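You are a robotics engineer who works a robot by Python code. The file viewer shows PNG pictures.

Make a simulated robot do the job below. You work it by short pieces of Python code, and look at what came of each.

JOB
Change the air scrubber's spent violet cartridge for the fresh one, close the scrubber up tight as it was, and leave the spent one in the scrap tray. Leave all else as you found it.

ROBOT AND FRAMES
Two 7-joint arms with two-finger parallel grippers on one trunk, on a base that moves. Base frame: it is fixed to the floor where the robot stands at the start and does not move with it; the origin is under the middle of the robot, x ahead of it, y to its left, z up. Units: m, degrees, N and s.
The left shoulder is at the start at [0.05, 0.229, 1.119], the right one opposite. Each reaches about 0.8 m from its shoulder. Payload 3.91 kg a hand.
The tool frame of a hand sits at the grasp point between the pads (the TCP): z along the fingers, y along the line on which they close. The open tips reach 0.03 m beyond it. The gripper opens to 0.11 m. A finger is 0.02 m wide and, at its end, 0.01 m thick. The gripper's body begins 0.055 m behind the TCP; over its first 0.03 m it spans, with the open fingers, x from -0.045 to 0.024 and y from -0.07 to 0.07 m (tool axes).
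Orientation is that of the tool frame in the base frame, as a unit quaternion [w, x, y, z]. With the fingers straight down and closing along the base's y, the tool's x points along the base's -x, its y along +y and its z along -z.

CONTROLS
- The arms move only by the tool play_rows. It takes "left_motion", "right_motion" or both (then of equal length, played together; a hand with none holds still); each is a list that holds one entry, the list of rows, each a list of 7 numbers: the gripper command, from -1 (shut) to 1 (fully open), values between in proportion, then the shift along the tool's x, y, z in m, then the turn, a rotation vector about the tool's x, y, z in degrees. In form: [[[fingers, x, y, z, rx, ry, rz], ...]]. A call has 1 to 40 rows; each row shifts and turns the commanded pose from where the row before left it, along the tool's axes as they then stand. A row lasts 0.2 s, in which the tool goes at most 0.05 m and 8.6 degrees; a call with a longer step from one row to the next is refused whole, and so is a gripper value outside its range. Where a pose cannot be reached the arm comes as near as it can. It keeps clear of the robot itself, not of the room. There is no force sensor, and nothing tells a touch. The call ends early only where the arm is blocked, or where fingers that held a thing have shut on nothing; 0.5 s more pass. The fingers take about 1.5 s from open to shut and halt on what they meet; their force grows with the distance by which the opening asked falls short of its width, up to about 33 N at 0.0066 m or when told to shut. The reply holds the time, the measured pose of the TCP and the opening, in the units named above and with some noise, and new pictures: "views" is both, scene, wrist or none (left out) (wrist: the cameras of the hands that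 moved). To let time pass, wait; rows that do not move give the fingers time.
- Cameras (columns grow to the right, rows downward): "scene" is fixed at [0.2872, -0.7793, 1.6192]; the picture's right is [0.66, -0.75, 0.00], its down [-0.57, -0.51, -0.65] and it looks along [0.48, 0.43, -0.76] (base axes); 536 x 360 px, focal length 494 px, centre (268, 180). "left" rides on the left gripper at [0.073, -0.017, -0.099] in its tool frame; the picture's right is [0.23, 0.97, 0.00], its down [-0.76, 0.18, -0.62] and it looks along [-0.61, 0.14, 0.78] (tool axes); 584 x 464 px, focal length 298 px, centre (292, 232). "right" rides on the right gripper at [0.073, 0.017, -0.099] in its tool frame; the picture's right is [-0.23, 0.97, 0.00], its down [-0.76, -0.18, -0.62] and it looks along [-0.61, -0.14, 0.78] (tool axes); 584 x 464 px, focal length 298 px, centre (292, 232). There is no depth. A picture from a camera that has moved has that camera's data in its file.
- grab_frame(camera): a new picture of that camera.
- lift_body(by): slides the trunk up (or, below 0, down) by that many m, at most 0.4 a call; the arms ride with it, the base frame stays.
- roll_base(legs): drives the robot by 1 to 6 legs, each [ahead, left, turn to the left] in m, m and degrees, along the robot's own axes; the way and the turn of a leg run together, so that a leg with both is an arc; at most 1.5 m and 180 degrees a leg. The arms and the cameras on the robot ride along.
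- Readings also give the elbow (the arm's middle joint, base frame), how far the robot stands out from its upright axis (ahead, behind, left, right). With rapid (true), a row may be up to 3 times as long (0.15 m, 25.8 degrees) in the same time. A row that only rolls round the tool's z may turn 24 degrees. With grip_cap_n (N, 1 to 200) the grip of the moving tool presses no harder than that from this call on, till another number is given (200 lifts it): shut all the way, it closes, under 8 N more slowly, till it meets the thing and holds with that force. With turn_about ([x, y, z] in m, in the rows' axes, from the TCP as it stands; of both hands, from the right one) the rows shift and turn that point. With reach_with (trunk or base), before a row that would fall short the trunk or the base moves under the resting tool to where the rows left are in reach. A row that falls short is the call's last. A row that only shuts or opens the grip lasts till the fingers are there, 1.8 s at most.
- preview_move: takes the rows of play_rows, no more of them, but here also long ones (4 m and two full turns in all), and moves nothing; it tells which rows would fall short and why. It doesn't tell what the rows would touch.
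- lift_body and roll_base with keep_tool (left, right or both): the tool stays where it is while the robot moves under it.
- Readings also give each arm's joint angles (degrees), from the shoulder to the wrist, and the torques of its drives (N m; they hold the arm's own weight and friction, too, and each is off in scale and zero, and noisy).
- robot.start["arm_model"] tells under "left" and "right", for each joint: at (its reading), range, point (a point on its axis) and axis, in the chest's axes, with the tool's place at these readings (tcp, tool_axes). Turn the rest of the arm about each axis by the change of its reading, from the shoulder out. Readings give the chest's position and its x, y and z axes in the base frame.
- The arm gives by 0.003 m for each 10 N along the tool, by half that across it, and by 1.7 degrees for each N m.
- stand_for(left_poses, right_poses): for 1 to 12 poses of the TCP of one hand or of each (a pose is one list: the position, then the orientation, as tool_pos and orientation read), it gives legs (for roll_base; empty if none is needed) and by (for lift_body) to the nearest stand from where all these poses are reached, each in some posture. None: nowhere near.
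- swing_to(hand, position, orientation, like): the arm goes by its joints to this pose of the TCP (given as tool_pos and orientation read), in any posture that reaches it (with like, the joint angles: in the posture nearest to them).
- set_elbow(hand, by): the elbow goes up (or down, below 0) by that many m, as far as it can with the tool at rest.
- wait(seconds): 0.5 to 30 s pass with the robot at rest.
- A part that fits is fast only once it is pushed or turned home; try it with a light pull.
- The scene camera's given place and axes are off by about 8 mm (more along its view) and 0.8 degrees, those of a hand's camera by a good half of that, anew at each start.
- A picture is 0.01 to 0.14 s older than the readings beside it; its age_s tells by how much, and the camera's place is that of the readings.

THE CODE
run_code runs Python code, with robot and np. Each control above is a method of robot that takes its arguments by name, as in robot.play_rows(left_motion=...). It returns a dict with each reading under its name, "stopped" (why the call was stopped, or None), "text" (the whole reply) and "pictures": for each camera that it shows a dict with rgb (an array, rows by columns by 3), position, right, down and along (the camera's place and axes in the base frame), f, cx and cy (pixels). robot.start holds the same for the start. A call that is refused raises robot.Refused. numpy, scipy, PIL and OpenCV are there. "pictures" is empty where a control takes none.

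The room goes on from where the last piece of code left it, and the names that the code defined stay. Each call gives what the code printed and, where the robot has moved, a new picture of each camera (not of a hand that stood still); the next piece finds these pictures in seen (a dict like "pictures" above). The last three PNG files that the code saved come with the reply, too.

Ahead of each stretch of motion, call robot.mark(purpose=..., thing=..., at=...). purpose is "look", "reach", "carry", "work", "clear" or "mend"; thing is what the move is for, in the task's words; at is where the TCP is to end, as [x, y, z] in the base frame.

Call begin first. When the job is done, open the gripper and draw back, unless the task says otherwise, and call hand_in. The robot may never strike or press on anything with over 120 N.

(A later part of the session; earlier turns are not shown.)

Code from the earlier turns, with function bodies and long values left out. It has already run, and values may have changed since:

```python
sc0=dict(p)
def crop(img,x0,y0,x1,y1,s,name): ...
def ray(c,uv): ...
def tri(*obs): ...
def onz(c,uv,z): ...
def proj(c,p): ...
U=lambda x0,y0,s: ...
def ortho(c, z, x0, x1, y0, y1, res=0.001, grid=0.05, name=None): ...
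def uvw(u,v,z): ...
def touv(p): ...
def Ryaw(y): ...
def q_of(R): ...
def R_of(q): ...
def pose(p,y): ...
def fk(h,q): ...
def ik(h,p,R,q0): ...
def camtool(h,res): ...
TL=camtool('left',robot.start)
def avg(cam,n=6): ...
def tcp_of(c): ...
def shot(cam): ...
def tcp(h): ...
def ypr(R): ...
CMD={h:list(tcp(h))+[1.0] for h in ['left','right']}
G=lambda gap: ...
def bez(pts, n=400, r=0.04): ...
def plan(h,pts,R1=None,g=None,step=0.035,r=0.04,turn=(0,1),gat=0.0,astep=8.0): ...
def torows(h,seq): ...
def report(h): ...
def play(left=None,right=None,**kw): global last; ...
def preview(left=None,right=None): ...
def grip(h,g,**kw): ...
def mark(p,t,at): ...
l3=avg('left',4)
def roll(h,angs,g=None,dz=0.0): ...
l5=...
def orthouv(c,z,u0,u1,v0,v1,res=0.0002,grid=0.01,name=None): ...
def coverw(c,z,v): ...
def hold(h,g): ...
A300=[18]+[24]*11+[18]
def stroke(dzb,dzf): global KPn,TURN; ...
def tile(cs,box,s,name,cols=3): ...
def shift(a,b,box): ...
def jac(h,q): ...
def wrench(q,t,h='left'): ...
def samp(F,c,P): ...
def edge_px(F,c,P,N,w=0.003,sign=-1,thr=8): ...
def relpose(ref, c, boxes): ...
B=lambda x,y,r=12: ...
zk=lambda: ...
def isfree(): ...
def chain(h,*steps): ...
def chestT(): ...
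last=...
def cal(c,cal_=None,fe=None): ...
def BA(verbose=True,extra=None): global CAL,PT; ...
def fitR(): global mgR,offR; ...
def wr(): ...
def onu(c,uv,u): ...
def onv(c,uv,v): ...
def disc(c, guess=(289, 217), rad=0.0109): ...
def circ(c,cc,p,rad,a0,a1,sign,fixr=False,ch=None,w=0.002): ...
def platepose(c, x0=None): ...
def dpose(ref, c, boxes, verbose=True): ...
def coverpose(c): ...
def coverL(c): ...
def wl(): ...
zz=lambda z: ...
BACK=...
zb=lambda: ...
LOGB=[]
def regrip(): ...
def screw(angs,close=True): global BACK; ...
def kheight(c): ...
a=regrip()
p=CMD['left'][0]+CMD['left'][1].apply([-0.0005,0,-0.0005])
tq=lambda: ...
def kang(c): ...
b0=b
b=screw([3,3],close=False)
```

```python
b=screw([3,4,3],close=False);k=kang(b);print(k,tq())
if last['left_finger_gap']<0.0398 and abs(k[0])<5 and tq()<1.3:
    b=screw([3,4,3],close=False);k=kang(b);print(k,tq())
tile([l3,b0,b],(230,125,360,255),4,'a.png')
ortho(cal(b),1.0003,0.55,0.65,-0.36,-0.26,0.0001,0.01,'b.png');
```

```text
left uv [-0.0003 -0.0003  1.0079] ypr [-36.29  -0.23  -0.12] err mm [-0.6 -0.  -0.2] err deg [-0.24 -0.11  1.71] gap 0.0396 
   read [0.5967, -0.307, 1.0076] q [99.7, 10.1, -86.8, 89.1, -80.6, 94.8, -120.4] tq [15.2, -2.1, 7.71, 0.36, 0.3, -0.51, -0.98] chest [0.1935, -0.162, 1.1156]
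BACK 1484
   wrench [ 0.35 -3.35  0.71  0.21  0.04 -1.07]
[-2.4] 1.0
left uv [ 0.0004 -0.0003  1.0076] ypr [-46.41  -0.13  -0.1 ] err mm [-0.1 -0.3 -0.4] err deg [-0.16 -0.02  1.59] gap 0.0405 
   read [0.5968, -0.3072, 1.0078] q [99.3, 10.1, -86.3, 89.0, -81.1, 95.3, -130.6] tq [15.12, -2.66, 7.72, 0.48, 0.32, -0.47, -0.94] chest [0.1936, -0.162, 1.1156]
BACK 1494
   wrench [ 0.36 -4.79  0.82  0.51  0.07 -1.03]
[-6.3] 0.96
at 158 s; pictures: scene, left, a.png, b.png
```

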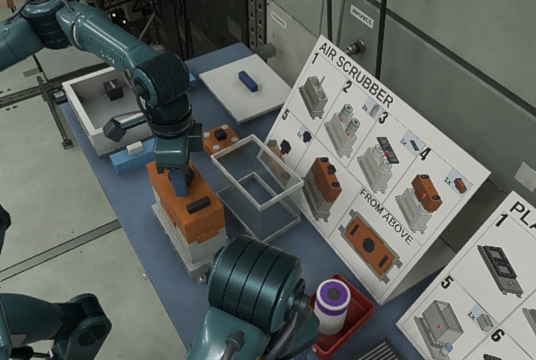

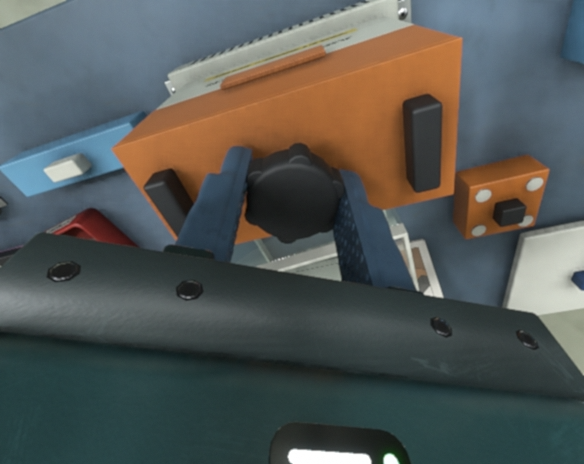

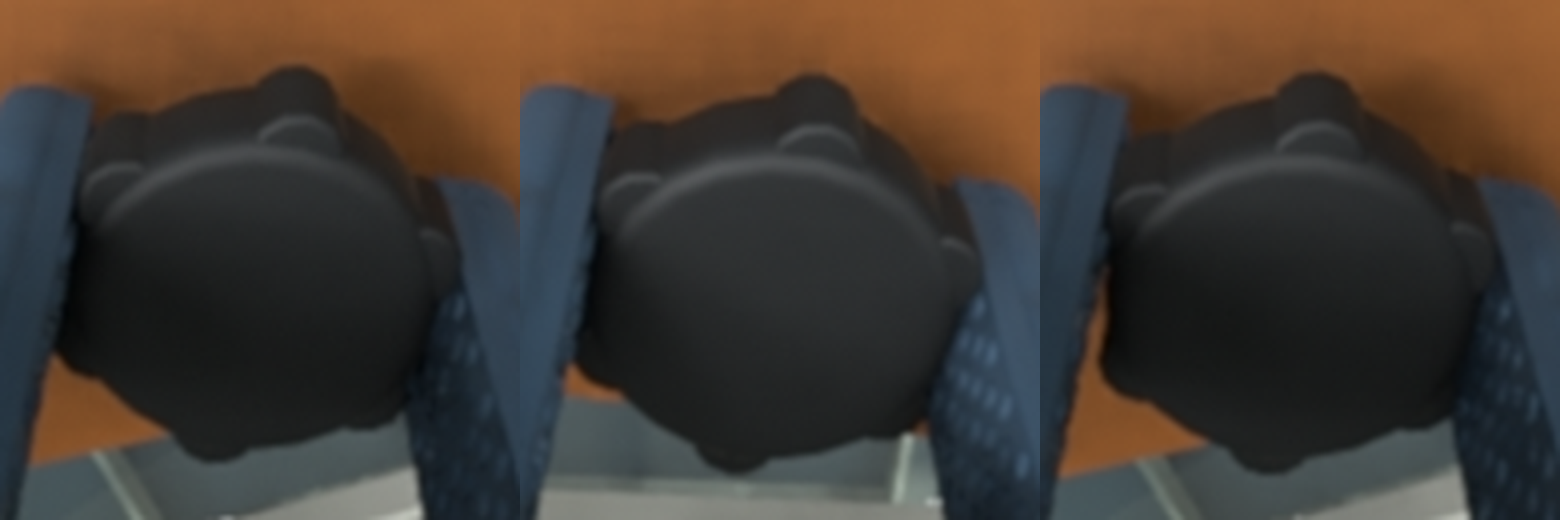

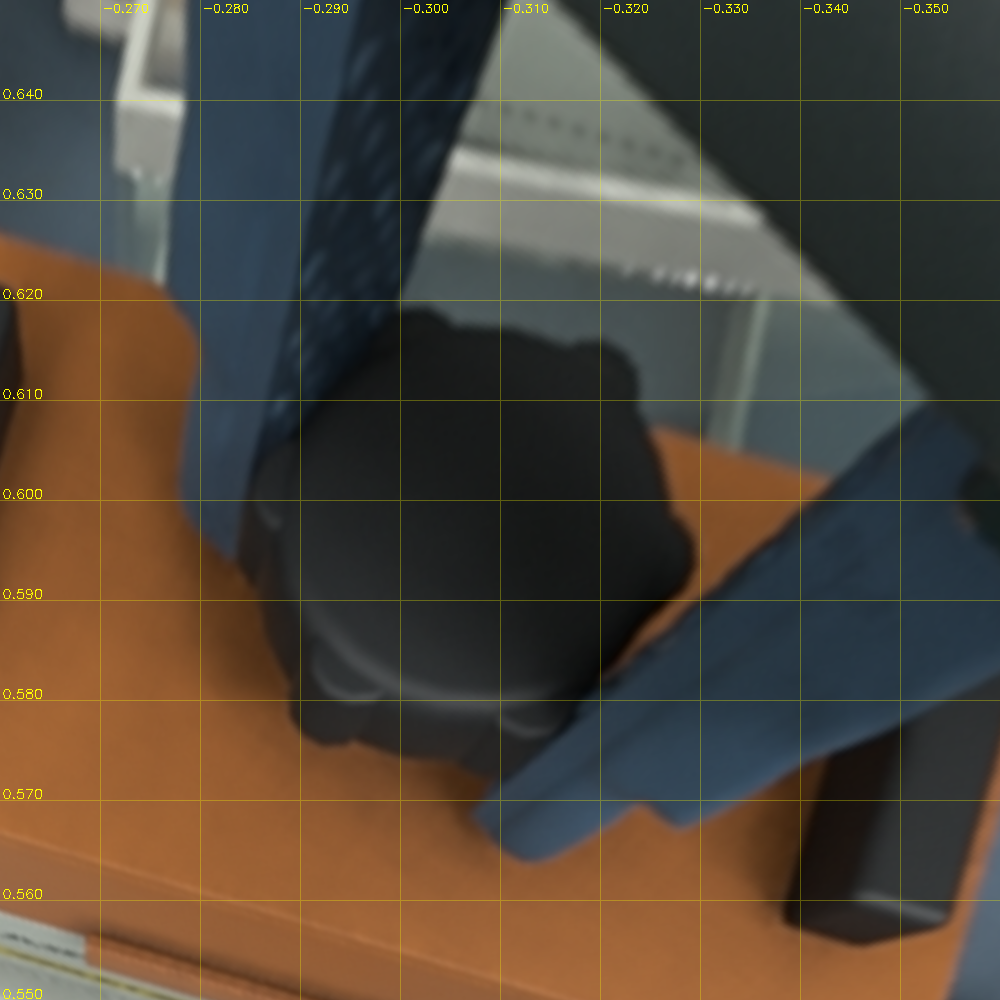

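```python
PE=uvw(-0.09,0.16,1.11)
mark('clear',"air scrubber's star knob",PE)
grip('left',G(0.06))
l30=avg('left',5)
s=plan('left',[CMD['left'][0]+[0,0,0.065],PE],g=1.0,step=0.036,r=0.03,gat=0.2)
play(left=s)
scF=avg('scene',8);lF=avg('left',5);rF=avg('right',5)
tile([sc0,scF],(40,20,440,360),2,'a.png',2)
tile([sc0,scF],(135,140,245,270),7,'b.png',2)
tile([lF,rF],(0,0,584,330),2,'c.png',1)
for n,bb in [('knob',B(181,177,18)),('handle',B(198,205,14)),('glass',B(252,140,12)),('blueL',B(135,152,14)),('orange',B(220,135,14)),('tray',B(362,300,14))]: print(n,shift(sc0,scF,bb))
print('blueR',touv(onz(cal(rF),(243,180),0.852)),touv(PT['blueB2']))
```

```text
left uv [ 0.     -0.0015  1.0082] ypr [-47.92  -0.19  -0.08] err mm [-0.7 -1.3  0.2] err deg [-0.19 -0.07  0.08] gap 0.0596 
   read [0.5955, -0.3074, 1.0082] q [99.2, 9.9, -86.2, 89.0, -81.1, 95.3, -131.9] tq [14.95, 0.06, 6.62, -0.73, 0.08, 0.0, 0.03] chest [0.1934, -0.1622, 1.1156]
left uv [-0.0909  0.1588  1.1077] ypr [-48.05  -0.42  -0.1 ] err mm [-1.2 -0.9 -2.3] err deg [-0.38 -0.21 -0.05] gap 0.1101 
   read [0.5541, -0.127, 1.1083] q [115.7, 41.2, -82.1, 117.0, -61.0, 102.0, -131.5] tq [12.16, -1.51, 5.82, -2.27, 0.23, 0.04, 0.08] chest [0.1935, -0.1622, 1.1164]
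knob [ 0.14 -0.06]
handle [0.26 0.09]
glass [-0.03 -0.  ]
blueL [0.02 0.2 ]
orange [ 0.04 -0.01]
tray [2.49 2.43]
blueR [ 0.0053 -0.2893  0.852 ] [ 0.0108 -0.2771  0.8539]
at 160 s; pictures: scene, left, a.png, b.png, c.png
```

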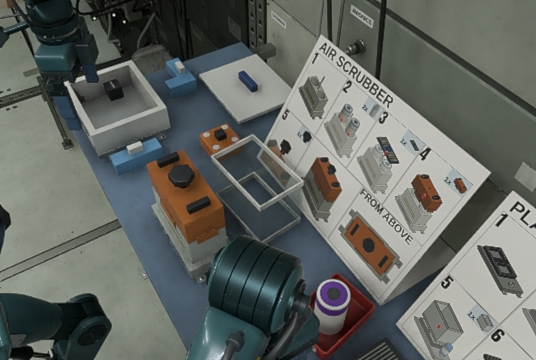

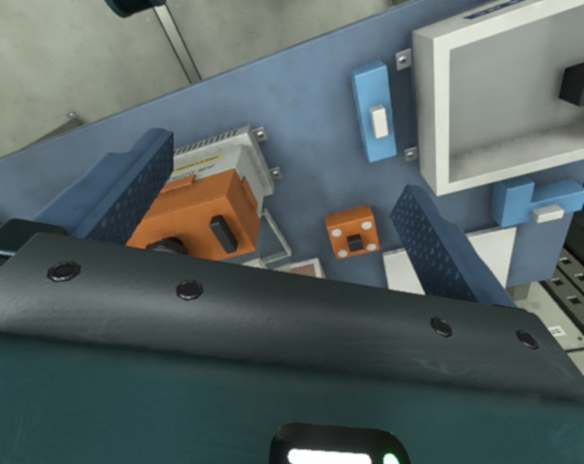

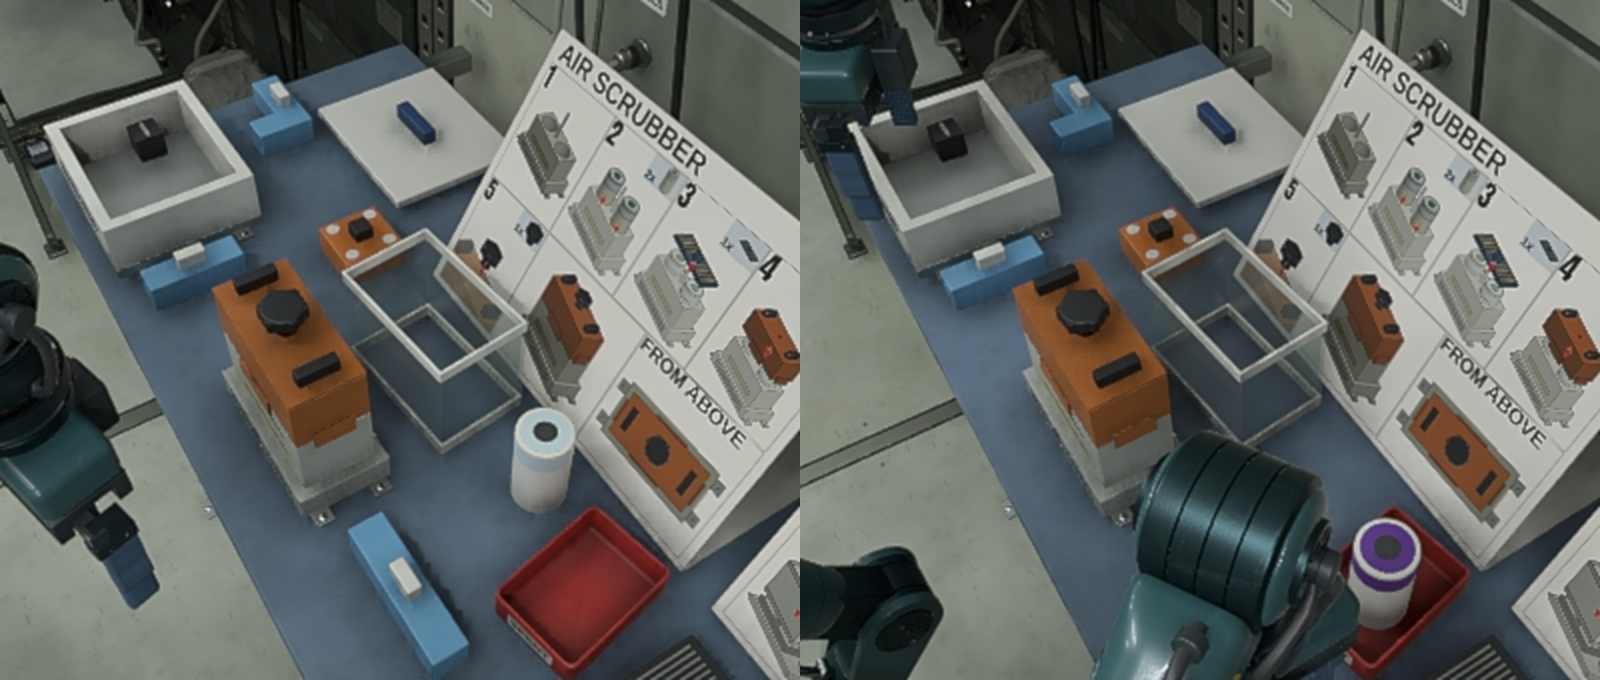

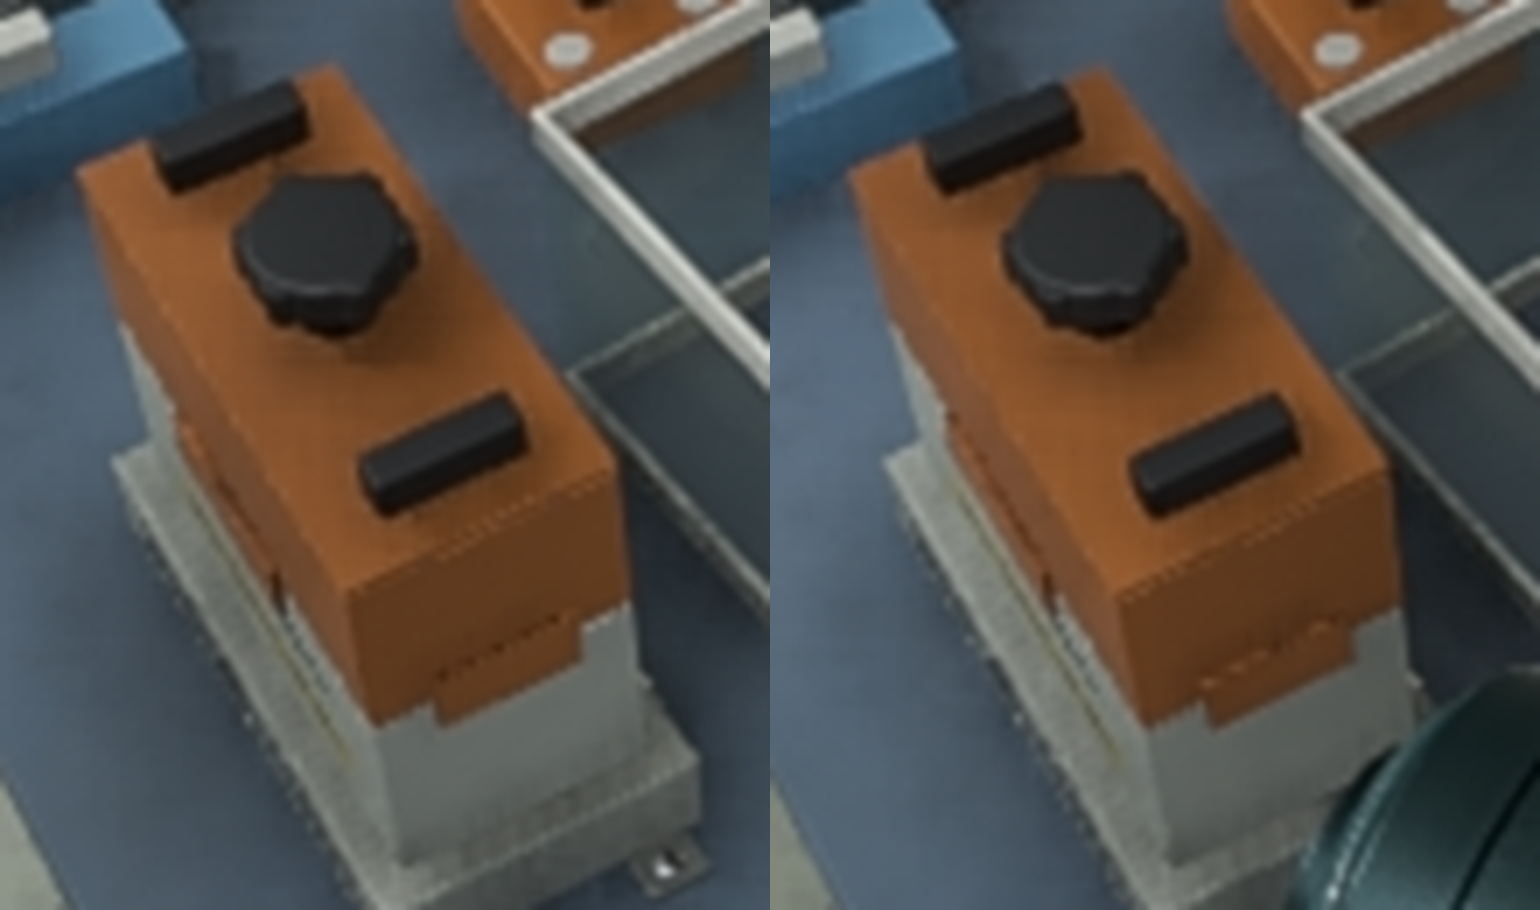

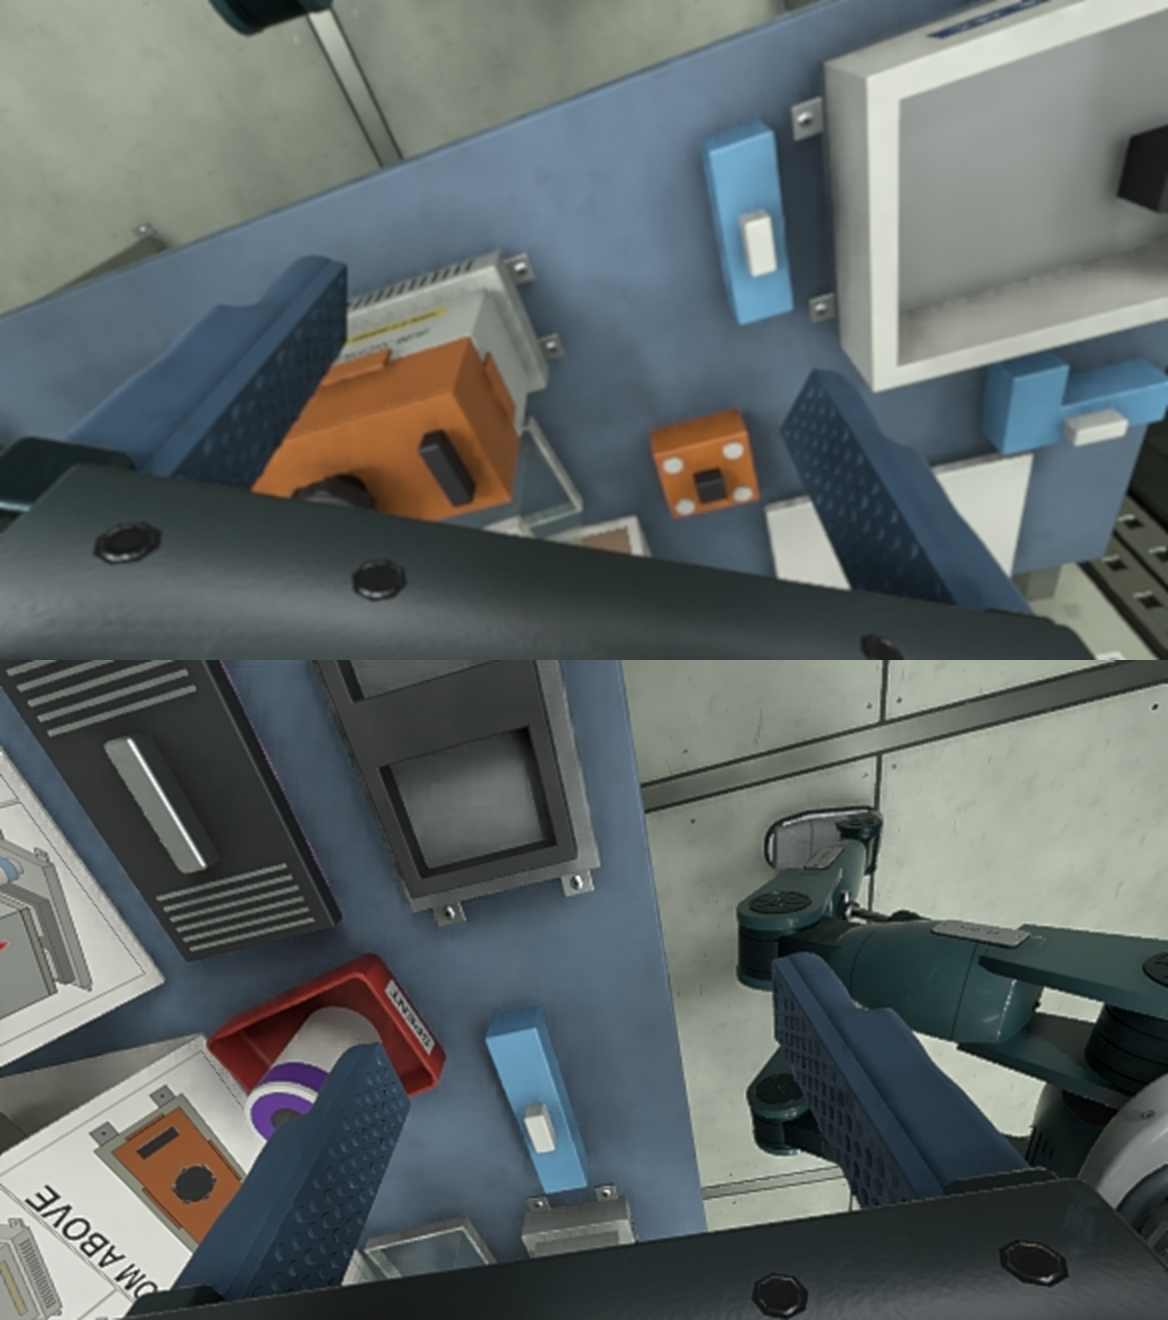

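Request:
hand_in()

```text
Handed in.
```

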